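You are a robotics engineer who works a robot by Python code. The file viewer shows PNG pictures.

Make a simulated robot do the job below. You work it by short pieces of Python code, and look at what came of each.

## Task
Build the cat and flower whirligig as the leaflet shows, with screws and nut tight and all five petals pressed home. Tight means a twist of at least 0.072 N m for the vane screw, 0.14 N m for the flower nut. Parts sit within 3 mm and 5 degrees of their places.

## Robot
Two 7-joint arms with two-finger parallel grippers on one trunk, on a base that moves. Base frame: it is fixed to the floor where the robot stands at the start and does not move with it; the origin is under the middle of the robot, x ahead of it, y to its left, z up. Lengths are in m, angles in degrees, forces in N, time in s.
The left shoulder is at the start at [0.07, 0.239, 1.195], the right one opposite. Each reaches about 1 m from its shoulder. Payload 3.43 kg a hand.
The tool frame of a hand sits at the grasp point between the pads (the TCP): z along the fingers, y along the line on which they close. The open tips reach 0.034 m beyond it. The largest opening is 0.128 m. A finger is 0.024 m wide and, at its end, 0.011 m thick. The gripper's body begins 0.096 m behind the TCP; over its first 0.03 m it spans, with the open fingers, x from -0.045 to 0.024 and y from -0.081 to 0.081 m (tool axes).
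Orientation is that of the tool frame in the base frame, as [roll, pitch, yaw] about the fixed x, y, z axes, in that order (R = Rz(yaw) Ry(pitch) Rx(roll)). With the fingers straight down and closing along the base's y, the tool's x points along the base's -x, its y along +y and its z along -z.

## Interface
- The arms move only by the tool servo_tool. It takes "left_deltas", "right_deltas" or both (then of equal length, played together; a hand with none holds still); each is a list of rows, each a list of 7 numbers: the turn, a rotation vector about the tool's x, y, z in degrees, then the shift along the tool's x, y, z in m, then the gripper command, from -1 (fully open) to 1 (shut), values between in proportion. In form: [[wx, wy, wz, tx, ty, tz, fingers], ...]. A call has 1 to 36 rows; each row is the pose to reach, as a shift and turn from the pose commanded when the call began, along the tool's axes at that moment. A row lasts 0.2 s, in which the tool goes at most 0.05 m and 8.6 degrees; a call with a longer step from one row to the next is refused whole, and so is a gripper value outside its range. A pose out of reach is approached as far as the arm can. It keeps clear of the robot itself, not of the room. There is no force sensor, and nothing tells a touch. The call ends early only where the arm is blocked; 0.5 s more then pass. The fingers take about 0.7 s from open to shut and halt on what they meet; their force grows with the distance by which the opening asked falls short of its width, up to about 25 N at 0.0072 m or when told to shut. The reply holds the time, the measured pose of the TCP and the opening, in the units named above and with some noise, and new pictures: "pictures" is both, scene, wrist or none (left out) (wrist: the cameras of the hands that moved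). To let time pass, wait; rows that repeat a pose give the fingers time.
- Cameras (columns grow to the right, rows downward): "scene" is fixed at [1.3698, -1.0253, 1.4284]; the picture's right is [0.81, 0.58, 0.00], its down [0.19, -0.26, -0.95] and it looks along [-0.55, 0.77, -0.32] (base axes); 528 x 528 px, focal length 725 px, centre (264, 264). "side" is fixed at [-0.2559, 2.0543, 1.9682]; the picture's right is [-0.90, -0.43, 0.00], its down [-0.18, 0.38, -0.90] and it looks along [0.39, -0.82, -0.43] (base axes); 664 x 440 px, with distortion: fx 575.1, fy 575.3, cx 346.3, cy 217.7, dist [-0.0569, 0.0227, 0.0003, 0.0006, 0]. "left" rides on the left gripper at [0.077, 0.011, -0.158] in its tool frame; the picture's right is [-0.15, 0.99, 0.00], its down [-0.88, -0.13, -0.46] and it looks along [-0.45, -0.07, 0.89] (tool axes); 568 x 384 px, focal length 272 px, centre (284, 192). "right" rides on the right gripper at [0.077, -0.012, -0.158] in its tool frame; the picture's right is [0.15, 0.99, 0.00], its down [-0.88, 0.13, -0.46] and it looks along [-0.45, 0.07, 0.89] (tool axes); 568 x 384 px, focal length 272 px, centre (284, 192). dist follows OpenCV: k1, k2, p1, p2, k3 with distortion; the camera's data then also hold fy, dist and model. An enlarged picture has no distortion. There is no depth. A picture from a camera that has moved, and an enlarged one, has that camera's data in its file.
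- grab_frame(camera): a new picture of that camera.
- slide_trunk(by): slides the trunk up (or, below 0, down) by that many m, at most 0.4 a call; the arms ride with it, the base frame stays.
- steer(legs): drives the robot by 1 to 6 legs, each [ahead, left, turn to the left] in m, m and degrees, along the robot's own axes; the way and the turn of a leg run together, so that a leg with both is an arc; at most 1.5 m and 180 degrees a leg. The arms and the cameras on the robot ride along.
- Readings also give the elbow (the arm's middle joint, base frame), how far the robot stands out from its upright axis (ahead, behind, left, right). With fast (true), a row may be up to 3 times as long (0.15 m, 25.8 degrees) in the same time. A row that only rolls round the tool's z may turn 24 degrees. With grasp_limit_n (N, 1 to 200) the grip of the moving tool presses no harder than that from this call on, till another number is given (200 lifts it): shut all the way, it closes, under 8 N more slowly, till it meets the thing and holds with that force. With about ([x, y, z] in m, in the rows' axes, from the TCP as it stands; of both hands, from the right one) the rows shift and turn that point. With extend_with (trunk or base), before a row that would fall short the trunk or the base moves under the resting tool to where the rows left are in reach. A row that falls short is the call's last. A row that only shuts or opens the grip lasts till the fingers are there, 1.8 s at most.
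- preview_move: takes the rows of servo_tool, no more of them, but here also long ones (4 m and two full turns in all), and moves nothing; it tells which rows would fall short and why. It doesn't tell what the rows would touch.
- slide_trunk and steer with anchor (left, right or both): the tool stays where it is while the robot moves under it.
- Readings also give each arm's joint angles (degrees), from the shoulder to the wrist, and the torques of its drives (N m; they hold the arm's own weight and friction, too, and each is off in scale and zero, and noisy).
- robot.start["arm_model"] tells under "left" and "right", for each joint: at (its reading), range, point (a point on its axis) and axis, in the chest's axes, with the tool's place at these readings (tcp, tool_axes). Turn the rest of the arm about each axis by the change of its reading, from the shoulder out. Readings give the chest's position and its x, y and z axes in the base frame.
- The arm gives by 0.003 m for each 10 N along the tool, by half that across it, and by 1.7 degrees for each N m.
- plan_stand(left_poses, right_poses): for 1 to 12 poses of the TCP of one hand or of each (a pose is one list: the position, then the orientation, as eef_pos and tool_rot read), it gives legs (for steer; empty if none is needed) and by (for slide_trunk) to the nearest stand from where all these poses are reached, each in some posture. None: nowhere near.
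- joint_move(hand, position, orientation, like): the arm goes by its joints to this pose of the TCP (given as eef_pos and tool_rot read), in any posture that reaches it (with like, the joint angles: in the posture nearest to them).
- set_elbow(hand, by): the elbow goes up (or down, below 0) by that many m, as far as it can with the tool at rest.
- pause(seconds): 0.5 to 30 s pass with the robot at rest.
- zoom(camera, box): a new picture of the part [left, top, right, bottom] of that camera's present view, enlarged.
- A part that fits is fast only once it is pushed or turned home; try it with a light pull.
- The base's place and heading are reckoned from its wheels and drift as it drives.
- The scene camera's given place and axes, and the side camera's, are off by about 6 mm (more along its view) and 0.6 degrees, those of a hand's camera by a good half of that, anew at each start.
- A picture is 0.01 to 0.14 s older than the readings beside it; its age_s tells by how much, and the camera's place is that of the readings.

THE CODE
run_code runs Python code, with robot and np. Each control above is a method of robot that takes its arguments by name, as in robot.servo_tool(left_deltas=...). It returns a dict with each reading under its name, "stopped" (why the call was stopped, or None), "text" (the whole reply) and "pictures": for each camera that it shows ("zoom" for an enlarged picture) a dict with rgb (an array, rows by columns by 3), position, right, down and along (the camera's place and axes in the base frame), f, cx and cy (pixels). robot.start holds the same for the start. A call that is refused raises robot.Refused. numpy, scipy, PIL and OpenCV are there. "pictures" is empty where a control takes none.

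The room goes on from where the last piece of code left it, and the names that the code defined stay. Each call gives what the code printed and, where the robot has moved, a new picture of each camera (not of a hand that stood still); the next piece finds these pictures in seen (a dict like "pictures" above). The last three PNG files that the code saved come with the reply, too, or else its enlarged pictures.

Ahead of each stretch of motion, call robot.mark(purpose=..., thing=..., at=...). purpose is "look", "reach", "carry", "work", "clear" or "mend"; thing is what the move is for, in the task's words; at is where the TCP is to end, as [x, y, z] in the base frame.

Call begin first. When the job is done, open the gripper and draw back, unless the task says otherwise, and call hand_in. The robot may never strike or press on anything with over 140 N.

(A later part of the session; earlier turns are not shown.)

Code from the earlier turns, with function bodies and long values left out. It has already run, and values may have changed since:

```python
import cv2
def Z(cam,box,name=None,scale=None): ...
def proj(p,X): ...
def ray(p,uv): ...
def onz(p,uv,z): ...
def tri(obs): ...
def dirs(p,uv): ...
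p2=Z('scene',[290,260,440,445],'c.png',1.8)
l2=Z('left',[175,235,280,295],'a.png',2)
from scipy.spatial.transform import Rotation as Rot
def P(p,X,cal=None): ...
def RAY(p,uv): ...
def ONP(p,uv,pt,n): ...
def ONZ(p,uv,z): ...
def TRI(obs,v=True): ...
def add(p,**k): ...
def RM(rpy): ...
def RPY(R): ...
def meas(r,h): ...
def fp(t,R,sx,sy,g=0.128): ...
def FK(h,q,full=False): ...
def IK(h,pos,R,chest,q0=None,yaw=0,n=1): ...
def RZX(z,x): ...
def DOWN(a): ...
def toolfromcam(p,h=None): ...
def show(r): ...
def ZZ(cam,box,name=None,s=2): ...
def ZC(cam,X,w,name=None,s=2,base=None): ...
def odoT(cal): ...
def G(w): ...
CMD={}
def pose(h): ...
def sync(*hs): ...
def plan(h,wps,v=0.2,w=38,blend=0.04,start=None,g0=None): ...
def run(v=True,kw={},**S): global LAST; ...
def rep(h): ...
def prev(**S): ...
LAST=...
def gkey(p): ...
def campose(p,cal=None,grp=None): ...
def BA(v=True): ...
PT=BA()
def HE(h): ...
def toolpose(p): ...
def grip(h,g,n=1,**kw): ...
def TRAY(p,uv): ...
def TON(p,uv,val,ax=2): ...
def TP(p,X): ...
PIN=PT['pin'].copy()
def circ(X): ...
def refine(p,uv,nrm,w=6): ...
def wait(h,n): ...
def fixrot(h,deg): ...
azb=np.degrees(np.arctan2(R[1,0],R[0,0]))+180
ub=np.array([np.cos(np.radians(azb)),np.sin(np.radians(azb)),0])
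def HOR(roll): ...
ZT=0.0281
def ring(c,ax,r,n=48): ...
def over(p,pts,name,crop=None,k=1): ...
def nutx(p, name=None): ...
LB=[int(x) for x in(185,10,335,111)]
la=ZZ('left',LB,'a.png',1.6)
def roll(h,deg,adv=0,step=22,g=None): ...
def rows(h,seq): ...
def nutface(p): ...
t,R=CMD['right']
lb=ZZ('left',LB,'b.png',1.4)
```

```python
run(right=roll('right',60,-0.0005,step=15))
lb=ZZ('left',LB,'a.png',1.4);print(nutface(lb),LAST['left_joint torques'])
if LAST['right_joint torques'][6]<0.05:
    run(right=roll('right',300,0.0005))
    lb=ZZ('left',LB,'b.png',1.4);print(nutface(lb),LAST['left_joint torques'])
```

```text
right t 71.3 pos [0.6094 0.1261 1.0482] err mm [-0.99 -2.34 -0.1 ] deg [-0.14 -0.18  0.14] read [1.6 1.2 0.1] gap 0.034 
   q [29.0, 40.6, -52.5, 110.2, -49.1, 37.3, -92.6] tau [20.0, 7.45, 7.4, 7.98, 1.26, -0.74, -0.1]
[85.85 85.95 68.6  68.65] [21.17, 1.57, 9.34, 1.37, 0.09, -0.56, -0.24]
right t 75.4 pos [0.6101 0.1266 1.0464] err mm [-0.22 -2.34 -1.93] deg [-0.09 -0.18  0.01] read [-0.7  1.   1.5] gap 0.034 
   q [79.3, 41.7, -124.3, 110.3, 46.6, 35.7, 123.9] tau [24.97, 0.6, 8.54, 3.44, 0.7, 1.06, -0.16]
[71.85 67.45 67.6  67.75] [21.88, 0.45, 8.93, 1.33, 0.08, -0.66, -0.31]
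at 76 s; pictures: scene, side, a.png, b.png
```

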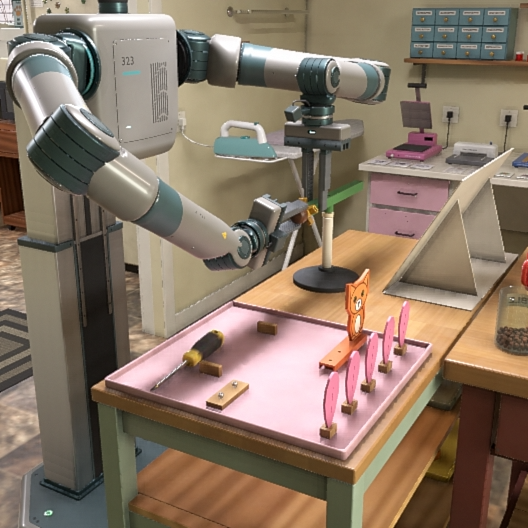

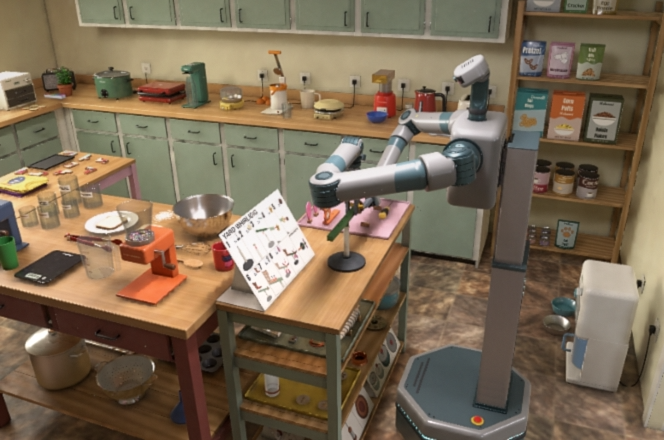

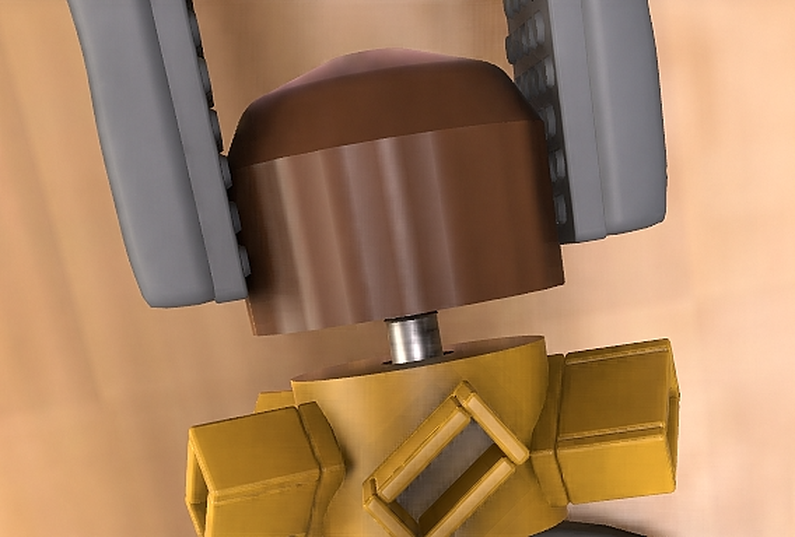

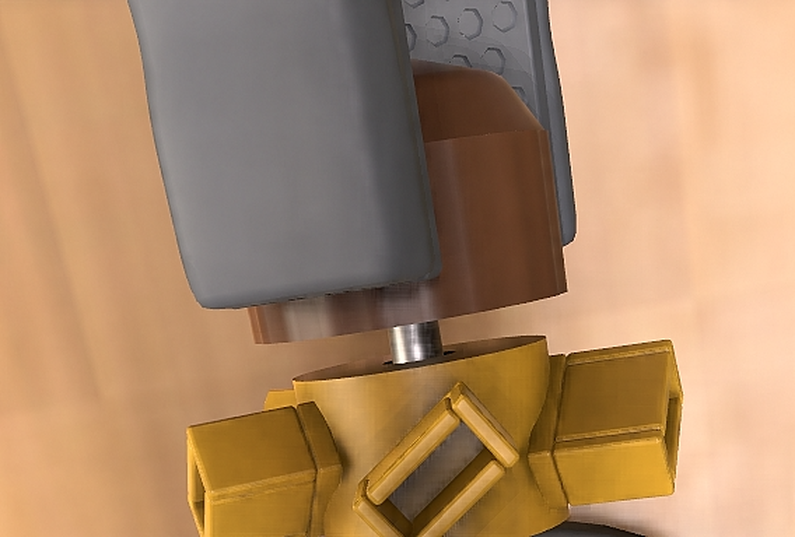

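```python
def nutcycle(back,fwd,lim=10,relief=0.0,name='a.png'):
    t,R=CMD['right']
    run(v=False,right=[(t-relief*ub,R,G(0.046))])
    run(v=False,right=roll('right',-back,0,step=23.5))
    run(v=False,right=[(*CMD['right'],1.0)],kw=dict(grasp_limit_n=lim));t0=LAST['right_joint torques'][6];g=LAST['right_finger_gap']
    run(right=roll('right',fwd,0.0011*fwd/360,step=20))
    p=ZZ('left',LB,name,1.4);print('tau7 before',t0,'gap',g,nutface(p),LAST['left_joint torques'])
nutcycle(365,390,relief=0.0015)
```

```text
right t 85.9 pos [0.6095 0.1269 1.0482] err mm [-0.81 -1.8  -0.12] deg [-0.21 -0.06 -0.03] read [0.8 2.3 0.6] gap 0.0348 
   q [83.7, 39.5, -130.5, 110.8, 53.3, 38.9, 144.0] tau [25.17, 2.85, 8.33, 4.84, 0.34, 1.56, -0.18]
tau7 before -0.07 gap 0.0348 [70.65 66.25 66.4  66.55] [20.96, 2.37, 8.09, 0.69, -0.23, -0.08, -0.22]
at 87 s; pictures: scene, right, side, a.png
```

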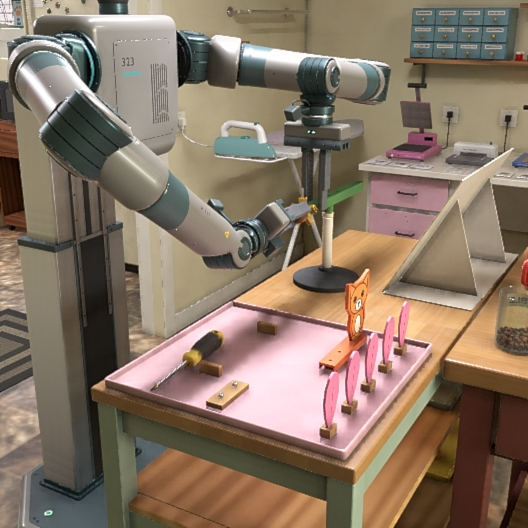

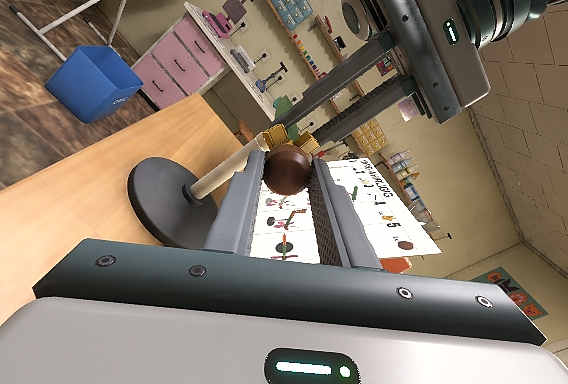

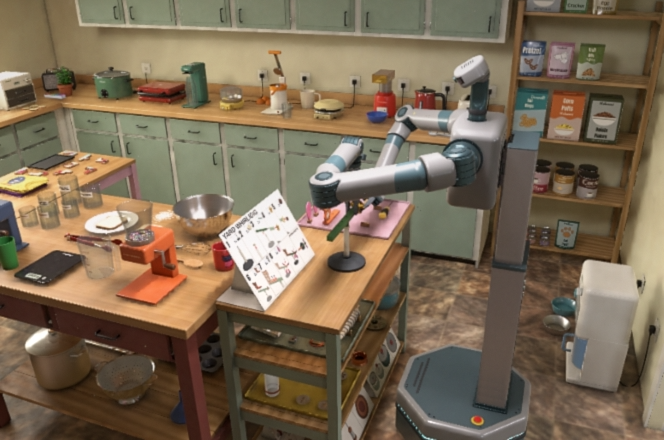

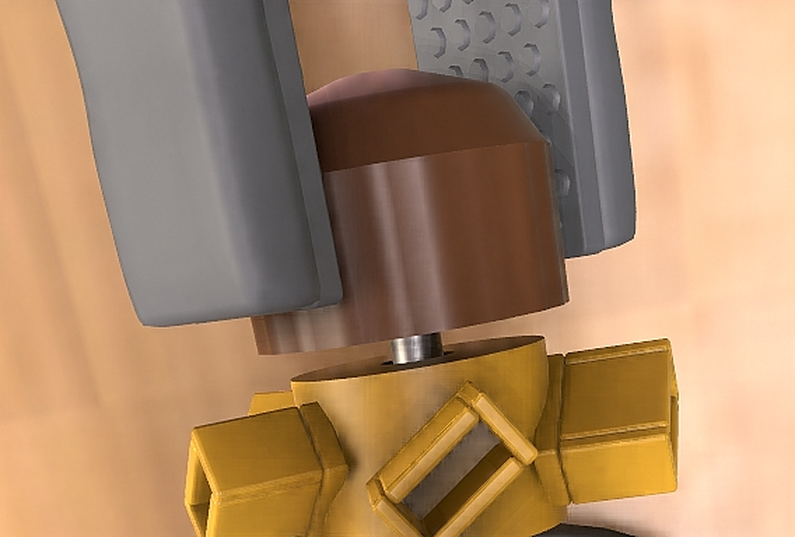

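```python
nutcycle(390,390)
```

```text
right t 97.4 pos [0.6111 0.1301 1.0478] err mm [ 0.91  0.31 -0.5 ] deg [-0.18  0.15  0.05] read [-0.1 -0.3  0.8] gap 0.0354 
   q [82.7, 39.3, -129.8, 110.1, 52.5, 39.0, 144.6] tau [25.4, 2.44, 7.24, 3.11, 0.25, 1.37, -0.06]
tau7 before -0.17 gap 0.0354 [69.35 69.45 91.45 65.5 ] [20.72, 2.29, 8.55, 0.85, 0.01, -0.04, -0.19]
at 97 s; pictures: scene, side, a.png
```

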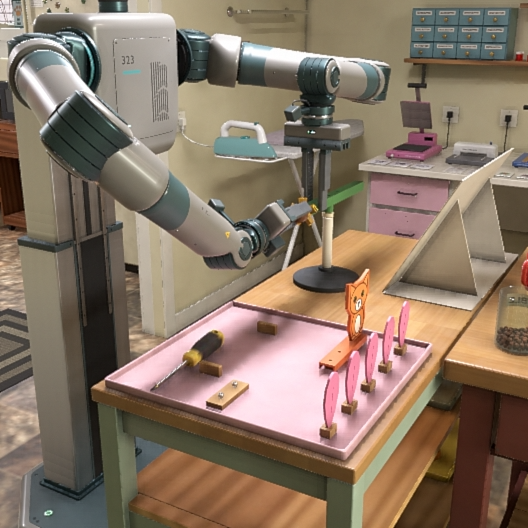

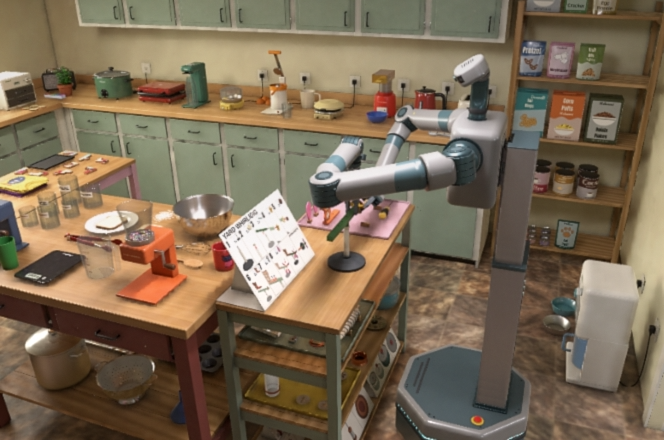

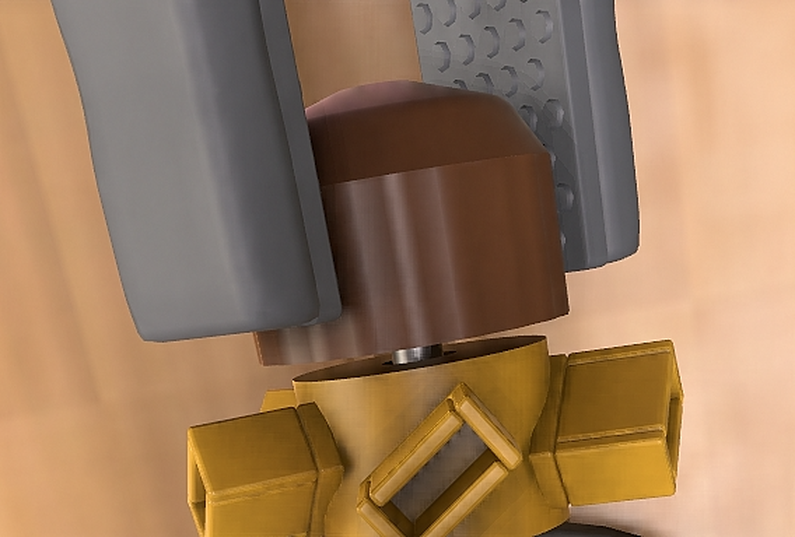

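```python
t,R=CMD['right']
run(v=False,right=[(t-0.0005*ub,R,G(0.046))])
run(v=False,right=roll('right',-390,0,step=23.5))
run(v=False,right=[(*CMD['right'],1.0)],kw=dict(grasp_limit_n=10));print(LAST['right_joint torques'][6],LAST['right_finger_gap'])
for i in range(3):
    run(v=False,right=roll('right',130,0.0004,step=19));tq=LAST['right_joint torques'][6];print(tq,LAST['right_finger_gap'],LAST['right_joint angles'],LAST['left_joint torques'])
    if tq>0.03: break
p=ZZ('left',LB,'a.png',1.4)
```

```text
-0.11 0.0355
-0.19 0.0354 [39.1, 44.7, -67.6, 110.4, -32.2, 29.9, -41.4] [21.58, 1.89, 8.89, 0.91, -0.11, -0.41, -0.27]
-0.23 0.0354 [61.8, 46.5, -99.1, 110.2, 14.5, 26.9, 47.2] [21.45, 1.5, 8.17, 1.51, 0.22, -0.12, -0.28]
-0.07 0.0355 [83.1, 39.5, -129.8, 110.6, 52.8, 38.4, 144.1] [20.68, 2.0, 8.82, 0.93, -0.18, -0.29, -0.24]
at 110 s; pictures: scene, side, a.png
```

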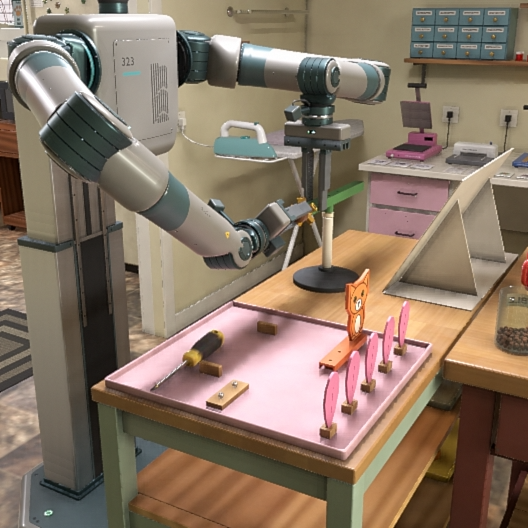

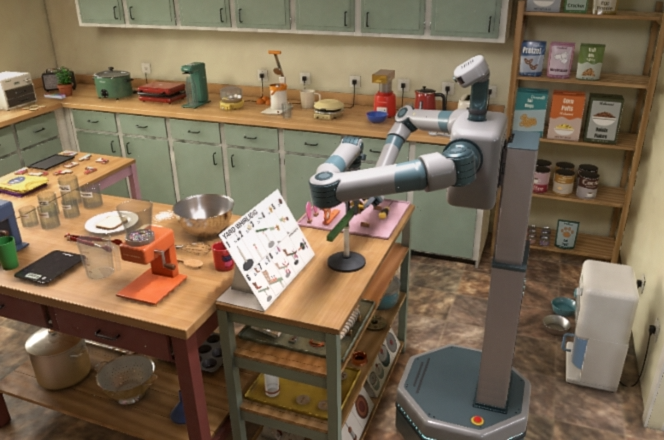

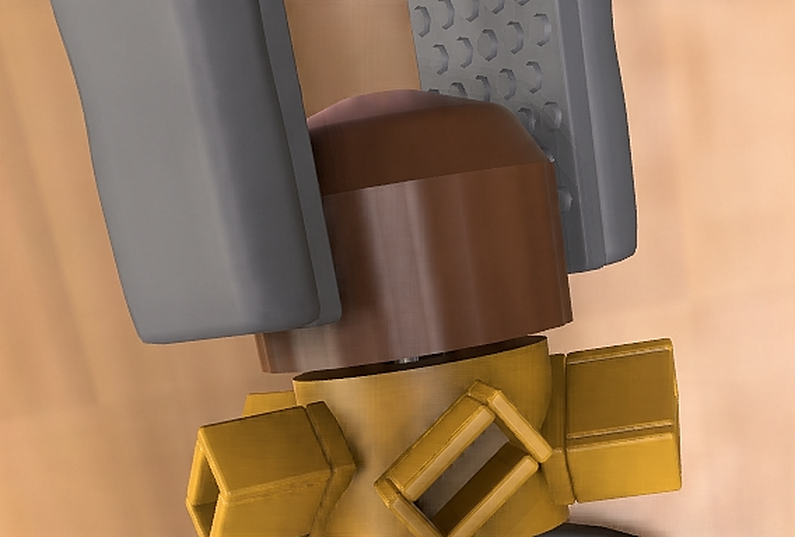

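```python
t,R=CMD['right']
run(v=False,right=[(t,R,G(0.046))])
run(v=False,right=roll('right',-390,0,step=23.5))
run(v=False,right=[(*CMD['right'],1.0)],kw=dict(grasp_limit_n=10));print(LAST['right_joint torques'][6],LAST['right_finger_gap'])
p=ZZ('left',LB,'b.png',1.4)
ROLL=-75
for i in range(6):
    run(v=False,right=roll('right',65,0.00015,step=17));ROLL+=65;tq=LAST['right_joint torques'][6];print(ROLL,tq,LAST['right_finger_gap'],LAST['right_joint angles'],LAST['left_joint torques'])
    if tq>0.02: break
p=ZZ('left',LB,'a.png',1.4)
```

```text
-0.26 0.0347
-10 0.0 0.0356 [28.5, 39.8, -51.9, 110.0, -50.1, 37.6, -92.2] [21.3, 2.5, 8.83, 1.41, 0.05, -0.16, -0.29]
55 -0.16 0.0349 [39.1, 44.3, -67.5, 110.0, -32.5, 30.1, -41.5] [22.51, 1.76, 8.83, 0.96, -0.01, -0.1, -0.14]
120 -0.01 0.035 [49.6, 46.4, -82.4, 110.2, -11.5, 26.3, 4.9] [21.88, 1.91, 8.32, 0.85, -0.26, -0.06, -0.17]
185 -0.06 0.0352 [61.5, 46.3, -98.7, 110.1, 14.0, 26.9, 47.4] [20.8, 2.07, 8.93, 1.61, 0.33, -0.25, -0.35]
250 0.01 0.0346 [72.0, 44.2, -113.5, 110.2, 35.1, 30.7, 93.7] [21.53, 2.08, 9.57, 0.88, -0.3, -0.42, -0.13]
315 0.08 0.0356 [82.1, 39.5, -129.0, 110.0, 51.8, 38.5, 144.7] [22.0, 2.02, 8.53, 0.26, 0.0, 0.11, -0.18]
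at 123 s; pictures: scene, side, b.png, a.png
```

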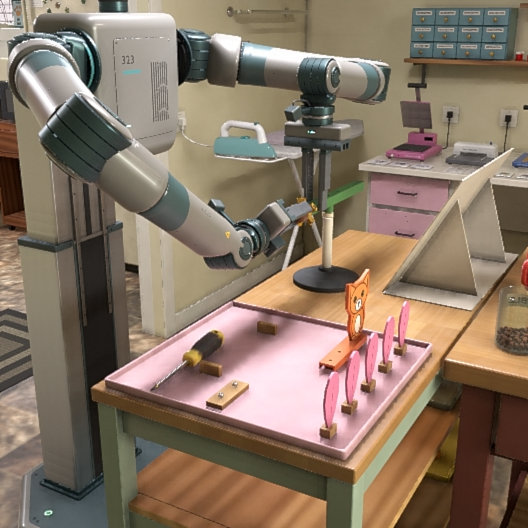

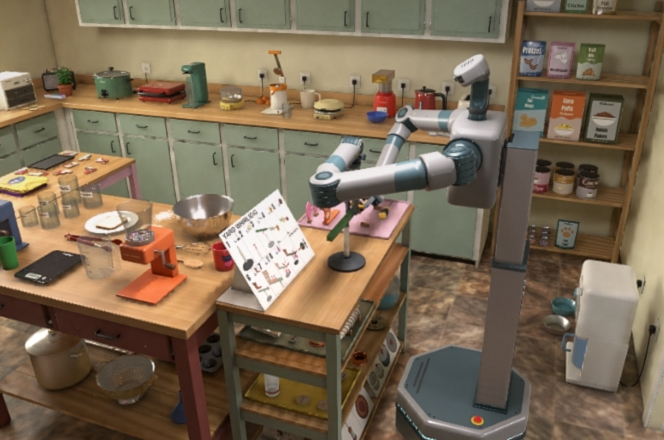

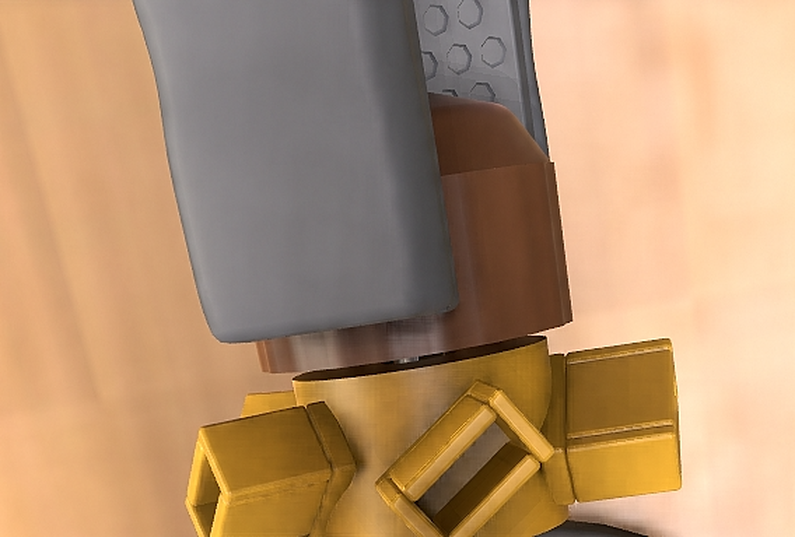

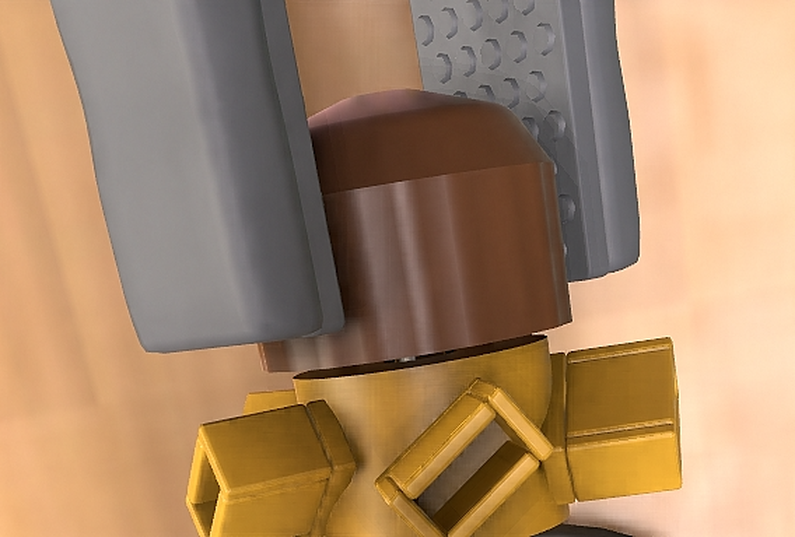

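```python
run(v=False,right=[(*CMD['right'],1.0)],kw=dict(grasp_limit_n=16));print(LAST['right_joint torques'][6],LAST['right_finger_gap'])
for i in range(4):
    run(v=False,right=roll('right',5,0,step=2.5));ROLL+=5;tq=LAST['right_joint torques'][6];print(ROLL,tq,LAST['right_finger_gap'],LAST['right_joint angles'],LAST['left_joint torques'])
    if tq>0.22: break
p=ZZ('left',LB,'a.png',1.4)
```

```text
-0.12 0.0354
320 -0.05 0.0353 [82.9, 39.1, -130.1, 110.0, 52.6, 39.1, 149.0] [20.81, 1.96, 8.48, 1.28, 0.0, -0.09, -0.3]
325 0.05 0.0346 [83.5, 38.6, -131.1, 109.8, 53.4, 39.8, 153.3] [21.38, 1.14, 8.25, 1.06, -0.05, -0.11, -0.27]
330 0.14 0.0346 [83.9, 38.2, -131.9, 109.9, 54.5, 40.5, 157.6] [21.03, 1.71, 8.56, 1.45, 0.12, -0.22, -0.36]
335 0.17 0.0342 [85.1, 37.5, -133.6, 110.1, 56.0, 41.5, 161.1] [21.83, 2.3, 8.54, 1.37, 0.17, -0.15, -0.24]
at 127 s; pictures: scene, right, side, a.png
```

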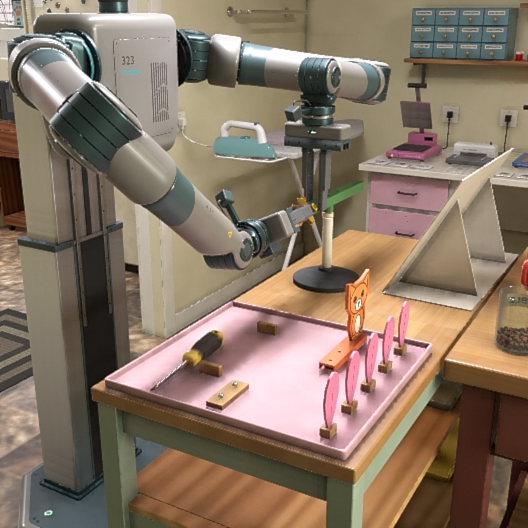

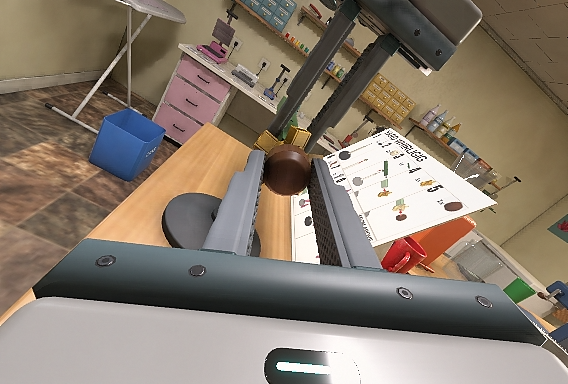

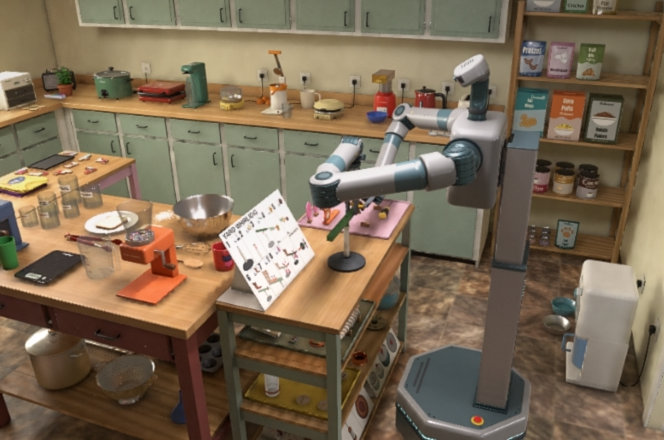

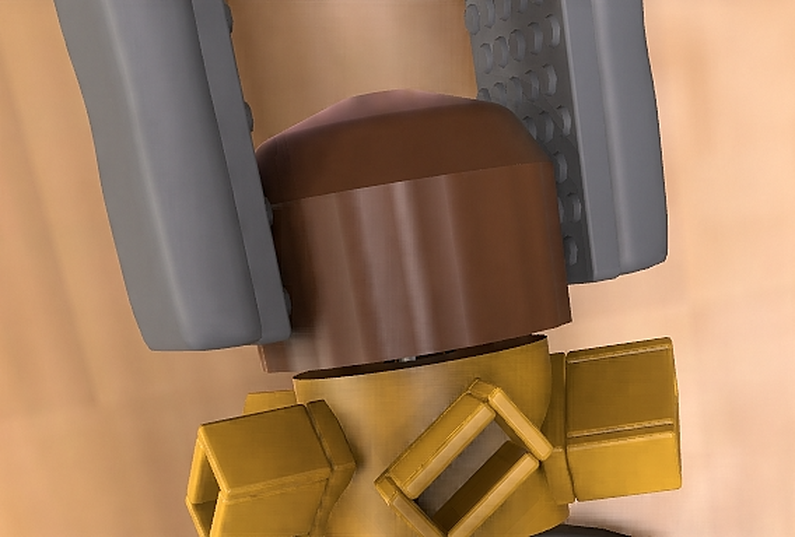

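```python
c1,c2=PT['c1'],PT['c2'];uc=c2-c1;uc[2]=0;uc/=np.linalg.norm(uc);vc=np.array([uc[1],-uc[0],0]);print(np.degrees(np.arctan2(uc[1],uc[0])),np.linalg.norm(c2-c1),np.linalg.norm(PT['h2']-PT['h1']),np.linalg.norm(PT['h1']-PT['big']),((PT['tTm']+PT['tTp'])/2-PT['h1'])@uc)
def cl(X): X=X-c1;return np.round(np.array([X@uc,X@vc,X[2]])*1000,1)
for nm,uv in dict(ear1=(393,126),ear2=(497,50),dip=(447,110),cheek=(388,252),neck=(404,283),foot1=(408,416),foot2=(461,374),cheek2=(491,160)).items(): print(nm,cl(ONP(p2,uv,c1+0.003*vc,vc)))
print('near face',cl(ONP(p2,(378,126),c1+uc*0.072,uc)),cl(ONP(p2,(393,126),c1+uc*0.072,uc)))
for uv in[(238,524),(318,543),(486,382)]: print('top',cl(ONZ(p2,uv,c1[2])))
for uv in[(318,570),(309,567),(309,547),(244,537),(244,557),(238,556),(268,546),(268,558)]: print('end',cl(ONP(p2,uv,c1-0.0147*uc,uc)))
for uv in[(138,462),(805,327),(808,314),(796,316),(814,288)]: print('l2',cl(ONZ(l2,uv,c1[2])))
pc=ZC('scene',c1+[0,0,-0.005],50,'a.png',1.5)
pd=ZC('side',c1+0.12*uc,60,'b.png',1.4)
print(LAST['right_elbow'],LAST['left_elbow'])
```

```text
95.99124256486006 0.036952881276580266 0.03691994859196476 0.044769737980110316 0.12460916203481126
ear1 [ 58.4   3.  115.4]
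ear2 [148.7   3.  114.3]
dip [104.9   3.  106.2]
cheek [58.8  3.  71.1]
neck [73.9  3.  54.5]
foot1 [82.9  3.   2.3]
foot2 [130.3   3.   -0.6]
cheek2 [148.5   3.   73.7]
near face [ 72.   -7.9 109. ] [ 72.   -2.6 110. ]
top [-15.7 -13.8   0. ]
top [-15.1  14.    0. ]
top [127.1  13.6   0. ]
end [-14.7  14.2  -9.7]
end [-14.7  11.1  -9.4]
end [-14.7  10.8  -2.4]
end [-14.7 -12.   -4.6]
end [-14.7 -11.7 -11.7]
end [-14.7 -13.9 -11.9]
end [-14.7  -3.4  -5.7]
end [-14.7  -3.3  -9.9]
l2 [-14.3 -14.6   0. ]
l2 [127.7 -14.7   0. ]
l2 [129.3 -17.7   0. ]
l2 [126.9 -17.8   0. ]
l2 [132.4 -23.7   0. ]
[0.5974, -0.3488, 1.2817] [0.5307, 0.562, 1.2803]
at 127 s; pictures: a.png, b.png
```

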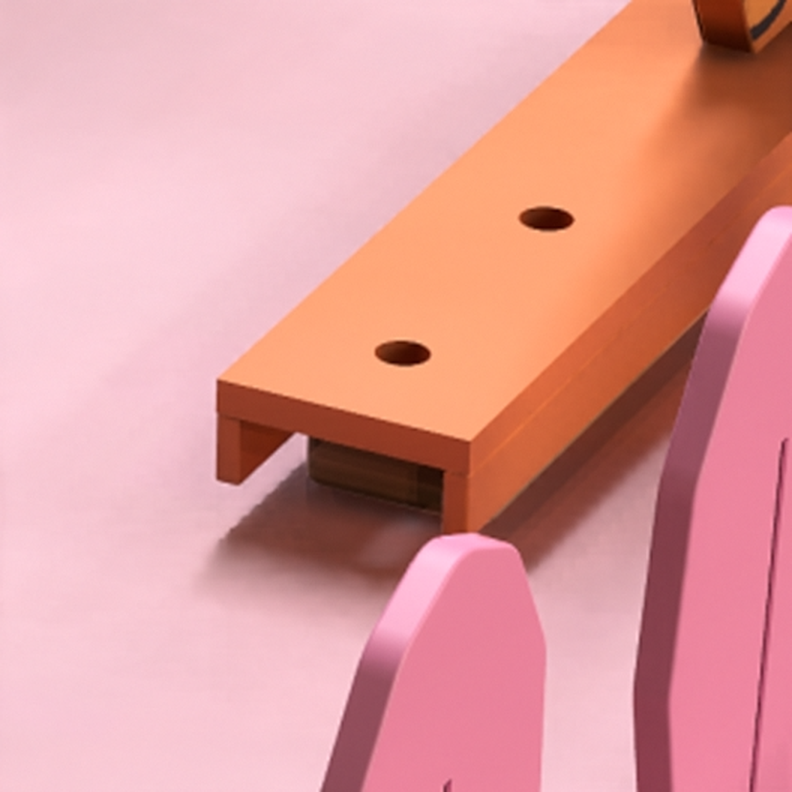

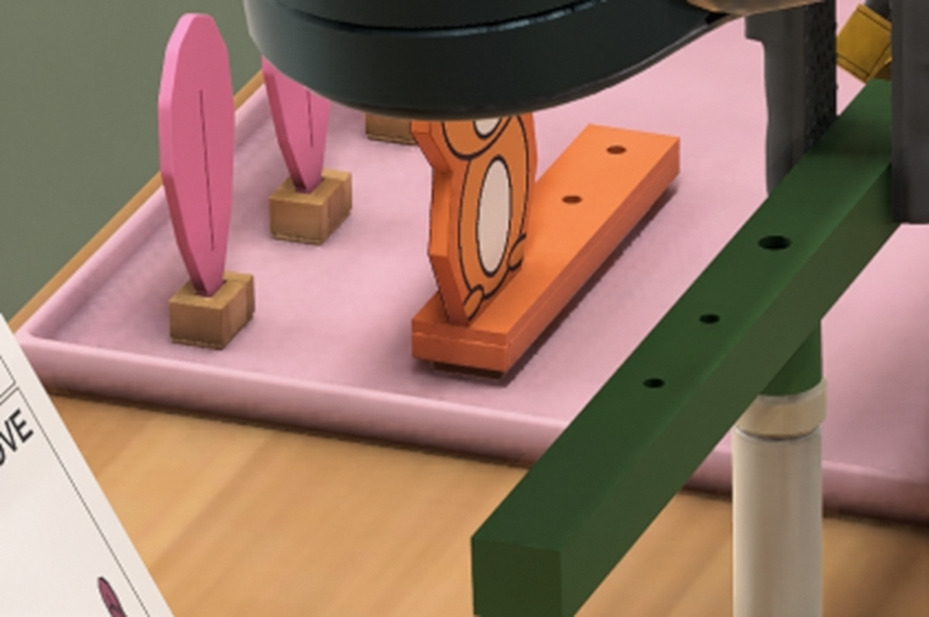

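```python
run(v=False,right=roll('right',-0.6));print(LAST['right_joint torques'])
tl,Rl=CMD['left']
robot.mark(purpose='clear',thing='beam',at=[float(x) for x in tl+[0,0,0.05]])
run(v=False,left=[(tl,Rl,G(0.04))])
GC=c1+0.090*uc+[0,0,0.070+0.034];Rc=DOWN(96.0+180)
L=plan('left',[(tl+[0,0,0.06],None,None,0.12),([0.76,0.12,1.13],None,None),(GC+[0,0,0.09],Rc,None),(GC+[0,0,0.055],None,None,0.1)],v=0.2)
prev(left=L)
robot.mark(purpose='reach',thing='cat vane',at=[float(x) for x in GC])
run(left=L);print(LAST['right_joint torques'])
l14=ZC('left',c1+0.06*uc+[0,0,0.02],270,'a.png')
```

```text
[25.45, 2.83, 7.9, 3.71, 0.39, 1.36, -0.14]
every row is in reach
left t 132.1 pos [0.8171 0.0112 1.0428] err mm [-0.34 -0.69 -0.96] deg [ 0.01  0.26 -0.03] read [ 2.3 -0.2 -0.6] gap 0.0403 
   q [83.0, -10.0, -85.7, 51.4, -98.8, 90.0, -28.9] tau [28.89, 0.48, 8.0, 1.13, -0.18, 0.04, -0.18]
[25.1, 3.45, 6.71, 3.47, 0.22, 1.23, -0.24]
at 132 s; pictures: scene, left, side, a.png
```

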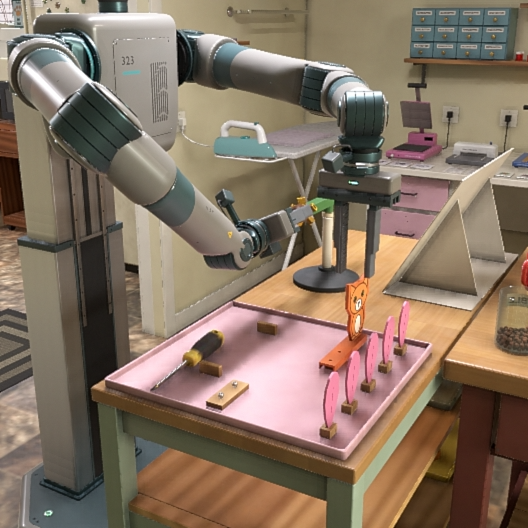

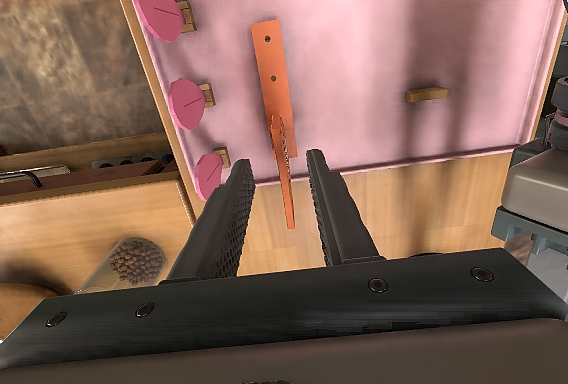

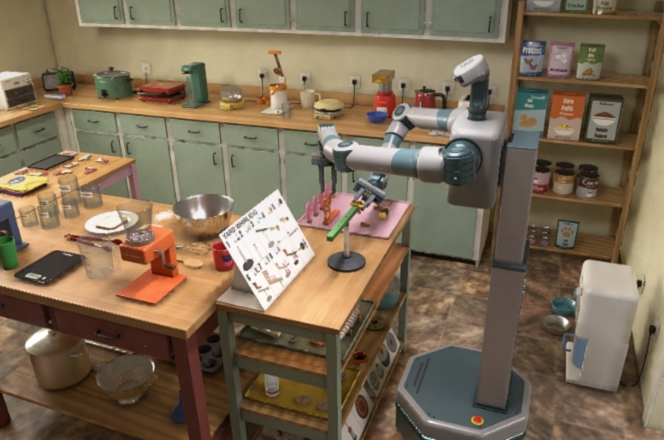

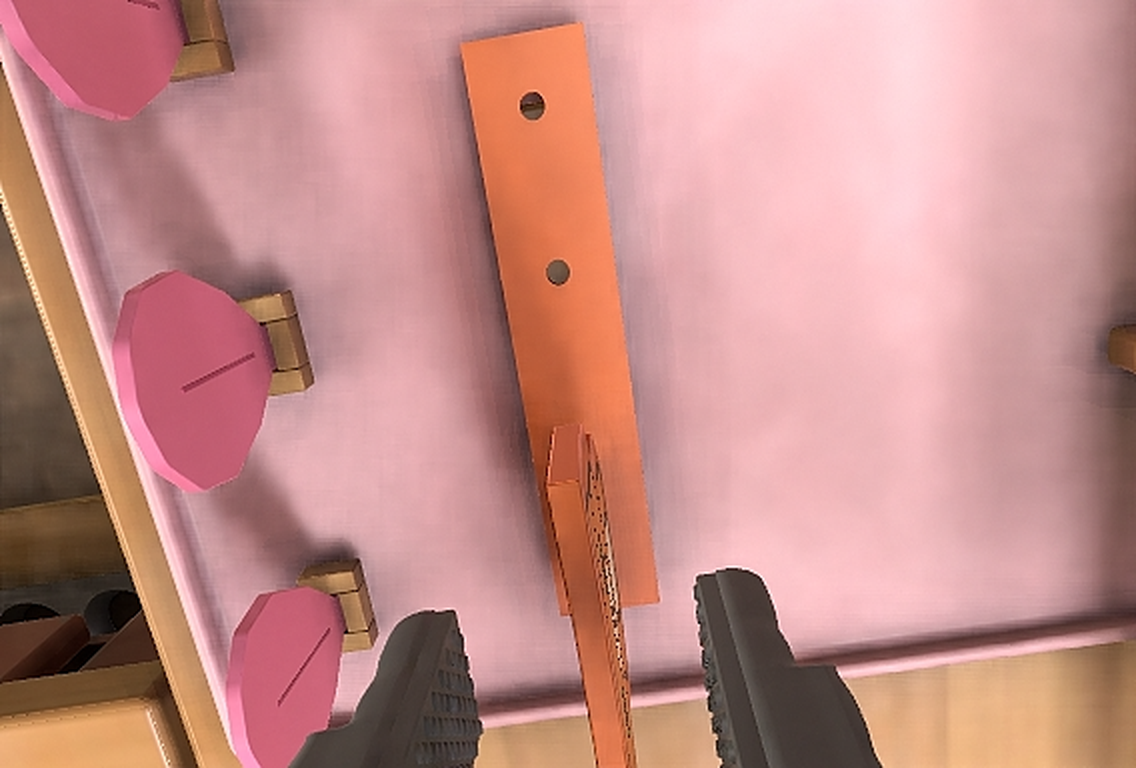

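```python
t,R=CMD['left'];zc=t[2]-0.001-c1[2]
a=TON(l14,(532,106),zc);b=TON(l14,(558,272),zc);print(a,b,np.linalg.norm(a-b))
cs=[TON(l14,uv,zc) for uv in[(461,43),(583,23),(659,602),(561,615)]];print(np.array(cs))
print('ear',TON(l14,(547,484),zc-0.115),TON(l14,(579,481),zc-0.115))
f=(cs[0]+cs[1])/2;k=(cs[2]+cs[3])/2;ang=np.arctan2(f[1]-k[1],f[0]-k[0]);y0=k[1]+(0-k[0])*np.tan(ang);print(np.degrees(ang),y0)
Rc=R@Rot.from_euler('z',ang).as_matrix();GC=t+R@np.array([0,y0,0.054])
run(left=plan('left',[(GC,Rc,G(0.02))],v=0.08))
run(left=[(*CMD['left'],1.)],kw=dict(grasp_limit_n=200))
l15=ZC('left',c1+0.06*uc+[0,0,0.02],300,'a.png')
```

```text
[ 0.0898 -0.0004  0.158 ] [ 0.0531 -0.0002  0.158 ] 0.03671362422425258
[[ 0.1047 -0.0145  0.158 ]
 [ 0.1045  0.014   0.158 ]
 [-0.0371  0.0142  0.158 ]
 [-0.0369 -0.0141  0.158 ]]
ear [ 0.0285 -0.0023  0.043 ] [0.0282 0.0032 0.043 ]
-0.09481467728566918 -4.6389627932757284e-05
left t 133.7 pos [0.8165 0.0108 0.988 ] err mm [-1.01 -1.07 -1.75] deg [0.02 0.03 0.06] read [ 1.7  2.  -0.8] gap 0.0201 
   q [79.0, -10.4, -88.0, 49.5, -100.9, 86.0, -30.0] tau [27.96, -1.04, 7.35, 0.96, -0.2, 0.02, -0.24]
left t 134.3 pos [0.8164 0.0108 0.9879] err mm [-1.12 -1.08 -1.9 ] deg [ 0.05 -0.01  0.06] read [ 1.6  2.  -0.9] gap 0.0052 
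   q [79.0, -10.4, -88.0, 49.5, -100.9, 86.0, -29.9] tau [27.57, -0.53, 7.17, 1.42, -0.13, -0.02, -0.2]
at 134 s; pictures: scene, left, side, a.png
```

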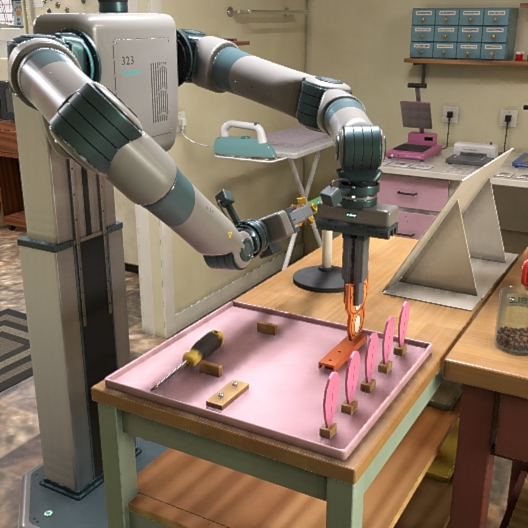

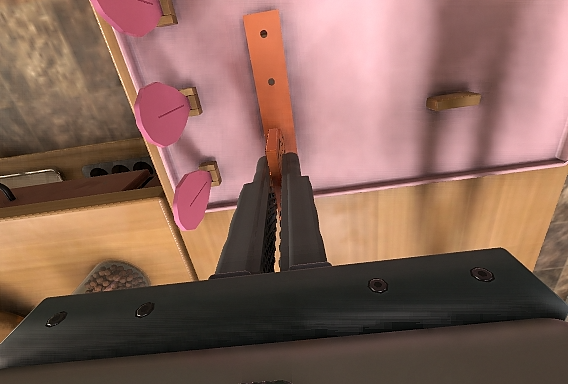

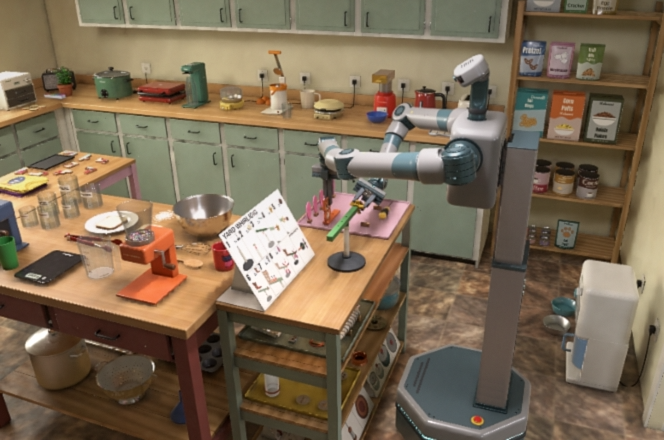

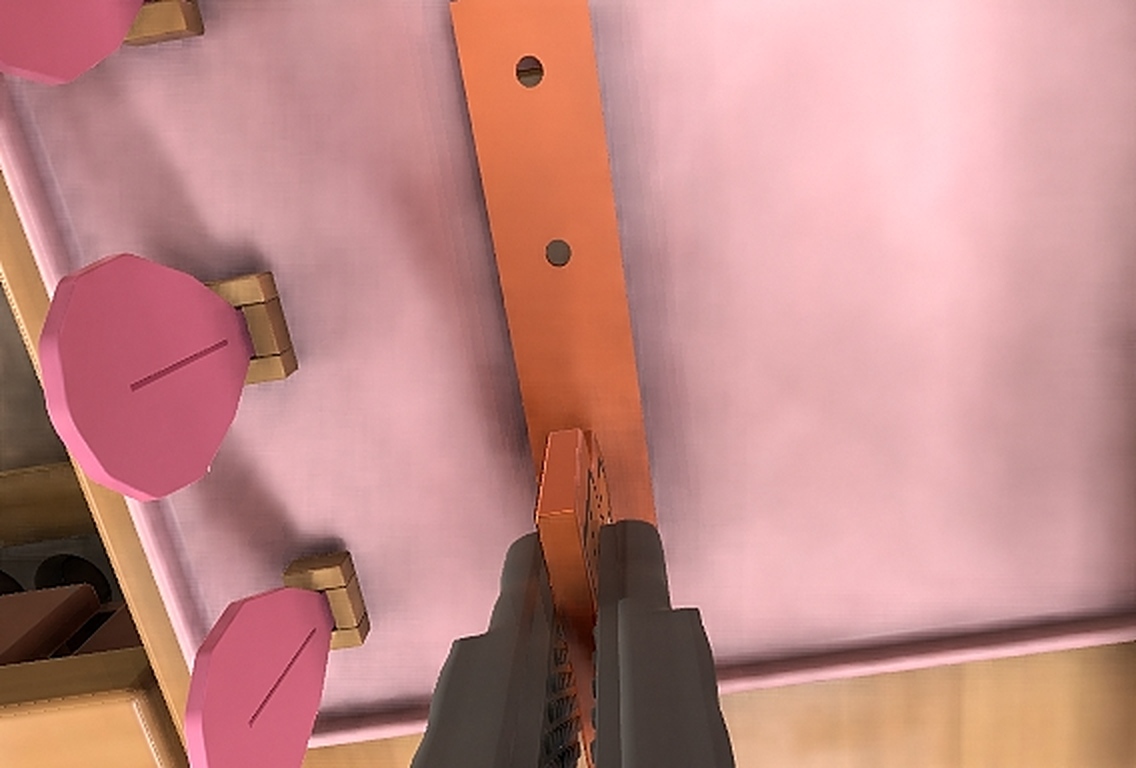

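```python
ZCAT=0.1036
a=TON(l15,(529,71),ZCAT);b=TON(l15,(558,253),ZCAT);print(a,b,np.linalg.norm(a-b))
t,R=CMD['left'];Rp=DOWN(azb+180)
H1=np.r_[PIN[:2],1.0625]+0.0448*ub
T=H1+0.002*ub+[0,0,0.015]-Rp@a
L=plan('left',[(t+[0,0,0.05],None,None,0.1),([0.745,0.14,1.21],None,None),(T+[0,0,0.04],Rp,None),(T,None,None,0.06)],v=0.2)
robot.mark(purpose='carry',thing='cat vane',at=[float(x) for x in T])
run(left=L)
l16=ZC('left',H1+0.005*ub,150,'a.png')
s6=ZC('scene',H1+0.04*ub,70,'b.png',1.7)
d6=ZC('side',H1+0.09*ub,70,'c.png',1.5)
```

```text
[ 0.0914 -0.0003  0.1036] [ 0.0545 -0.0002  0.1036] 0.036820996386982996
left t 139.7 pos [0.5784 0.4358 1.1795] err mm [-1.6   1.39 -1.63] deg [-0.02  0.03  0.1 ] read [ 2.   0.2 -1.2] gap 0.0052 
   q [94.7, 59.0, -81.8, 124.1, -81.2, 98.7, -24.6] tau [18.66, 0.42, 9.19, -1.84, -0.15, -0.12, -0.24]
at 140 s; pictures: scene, left, side, a.png, b.png, c.png
```

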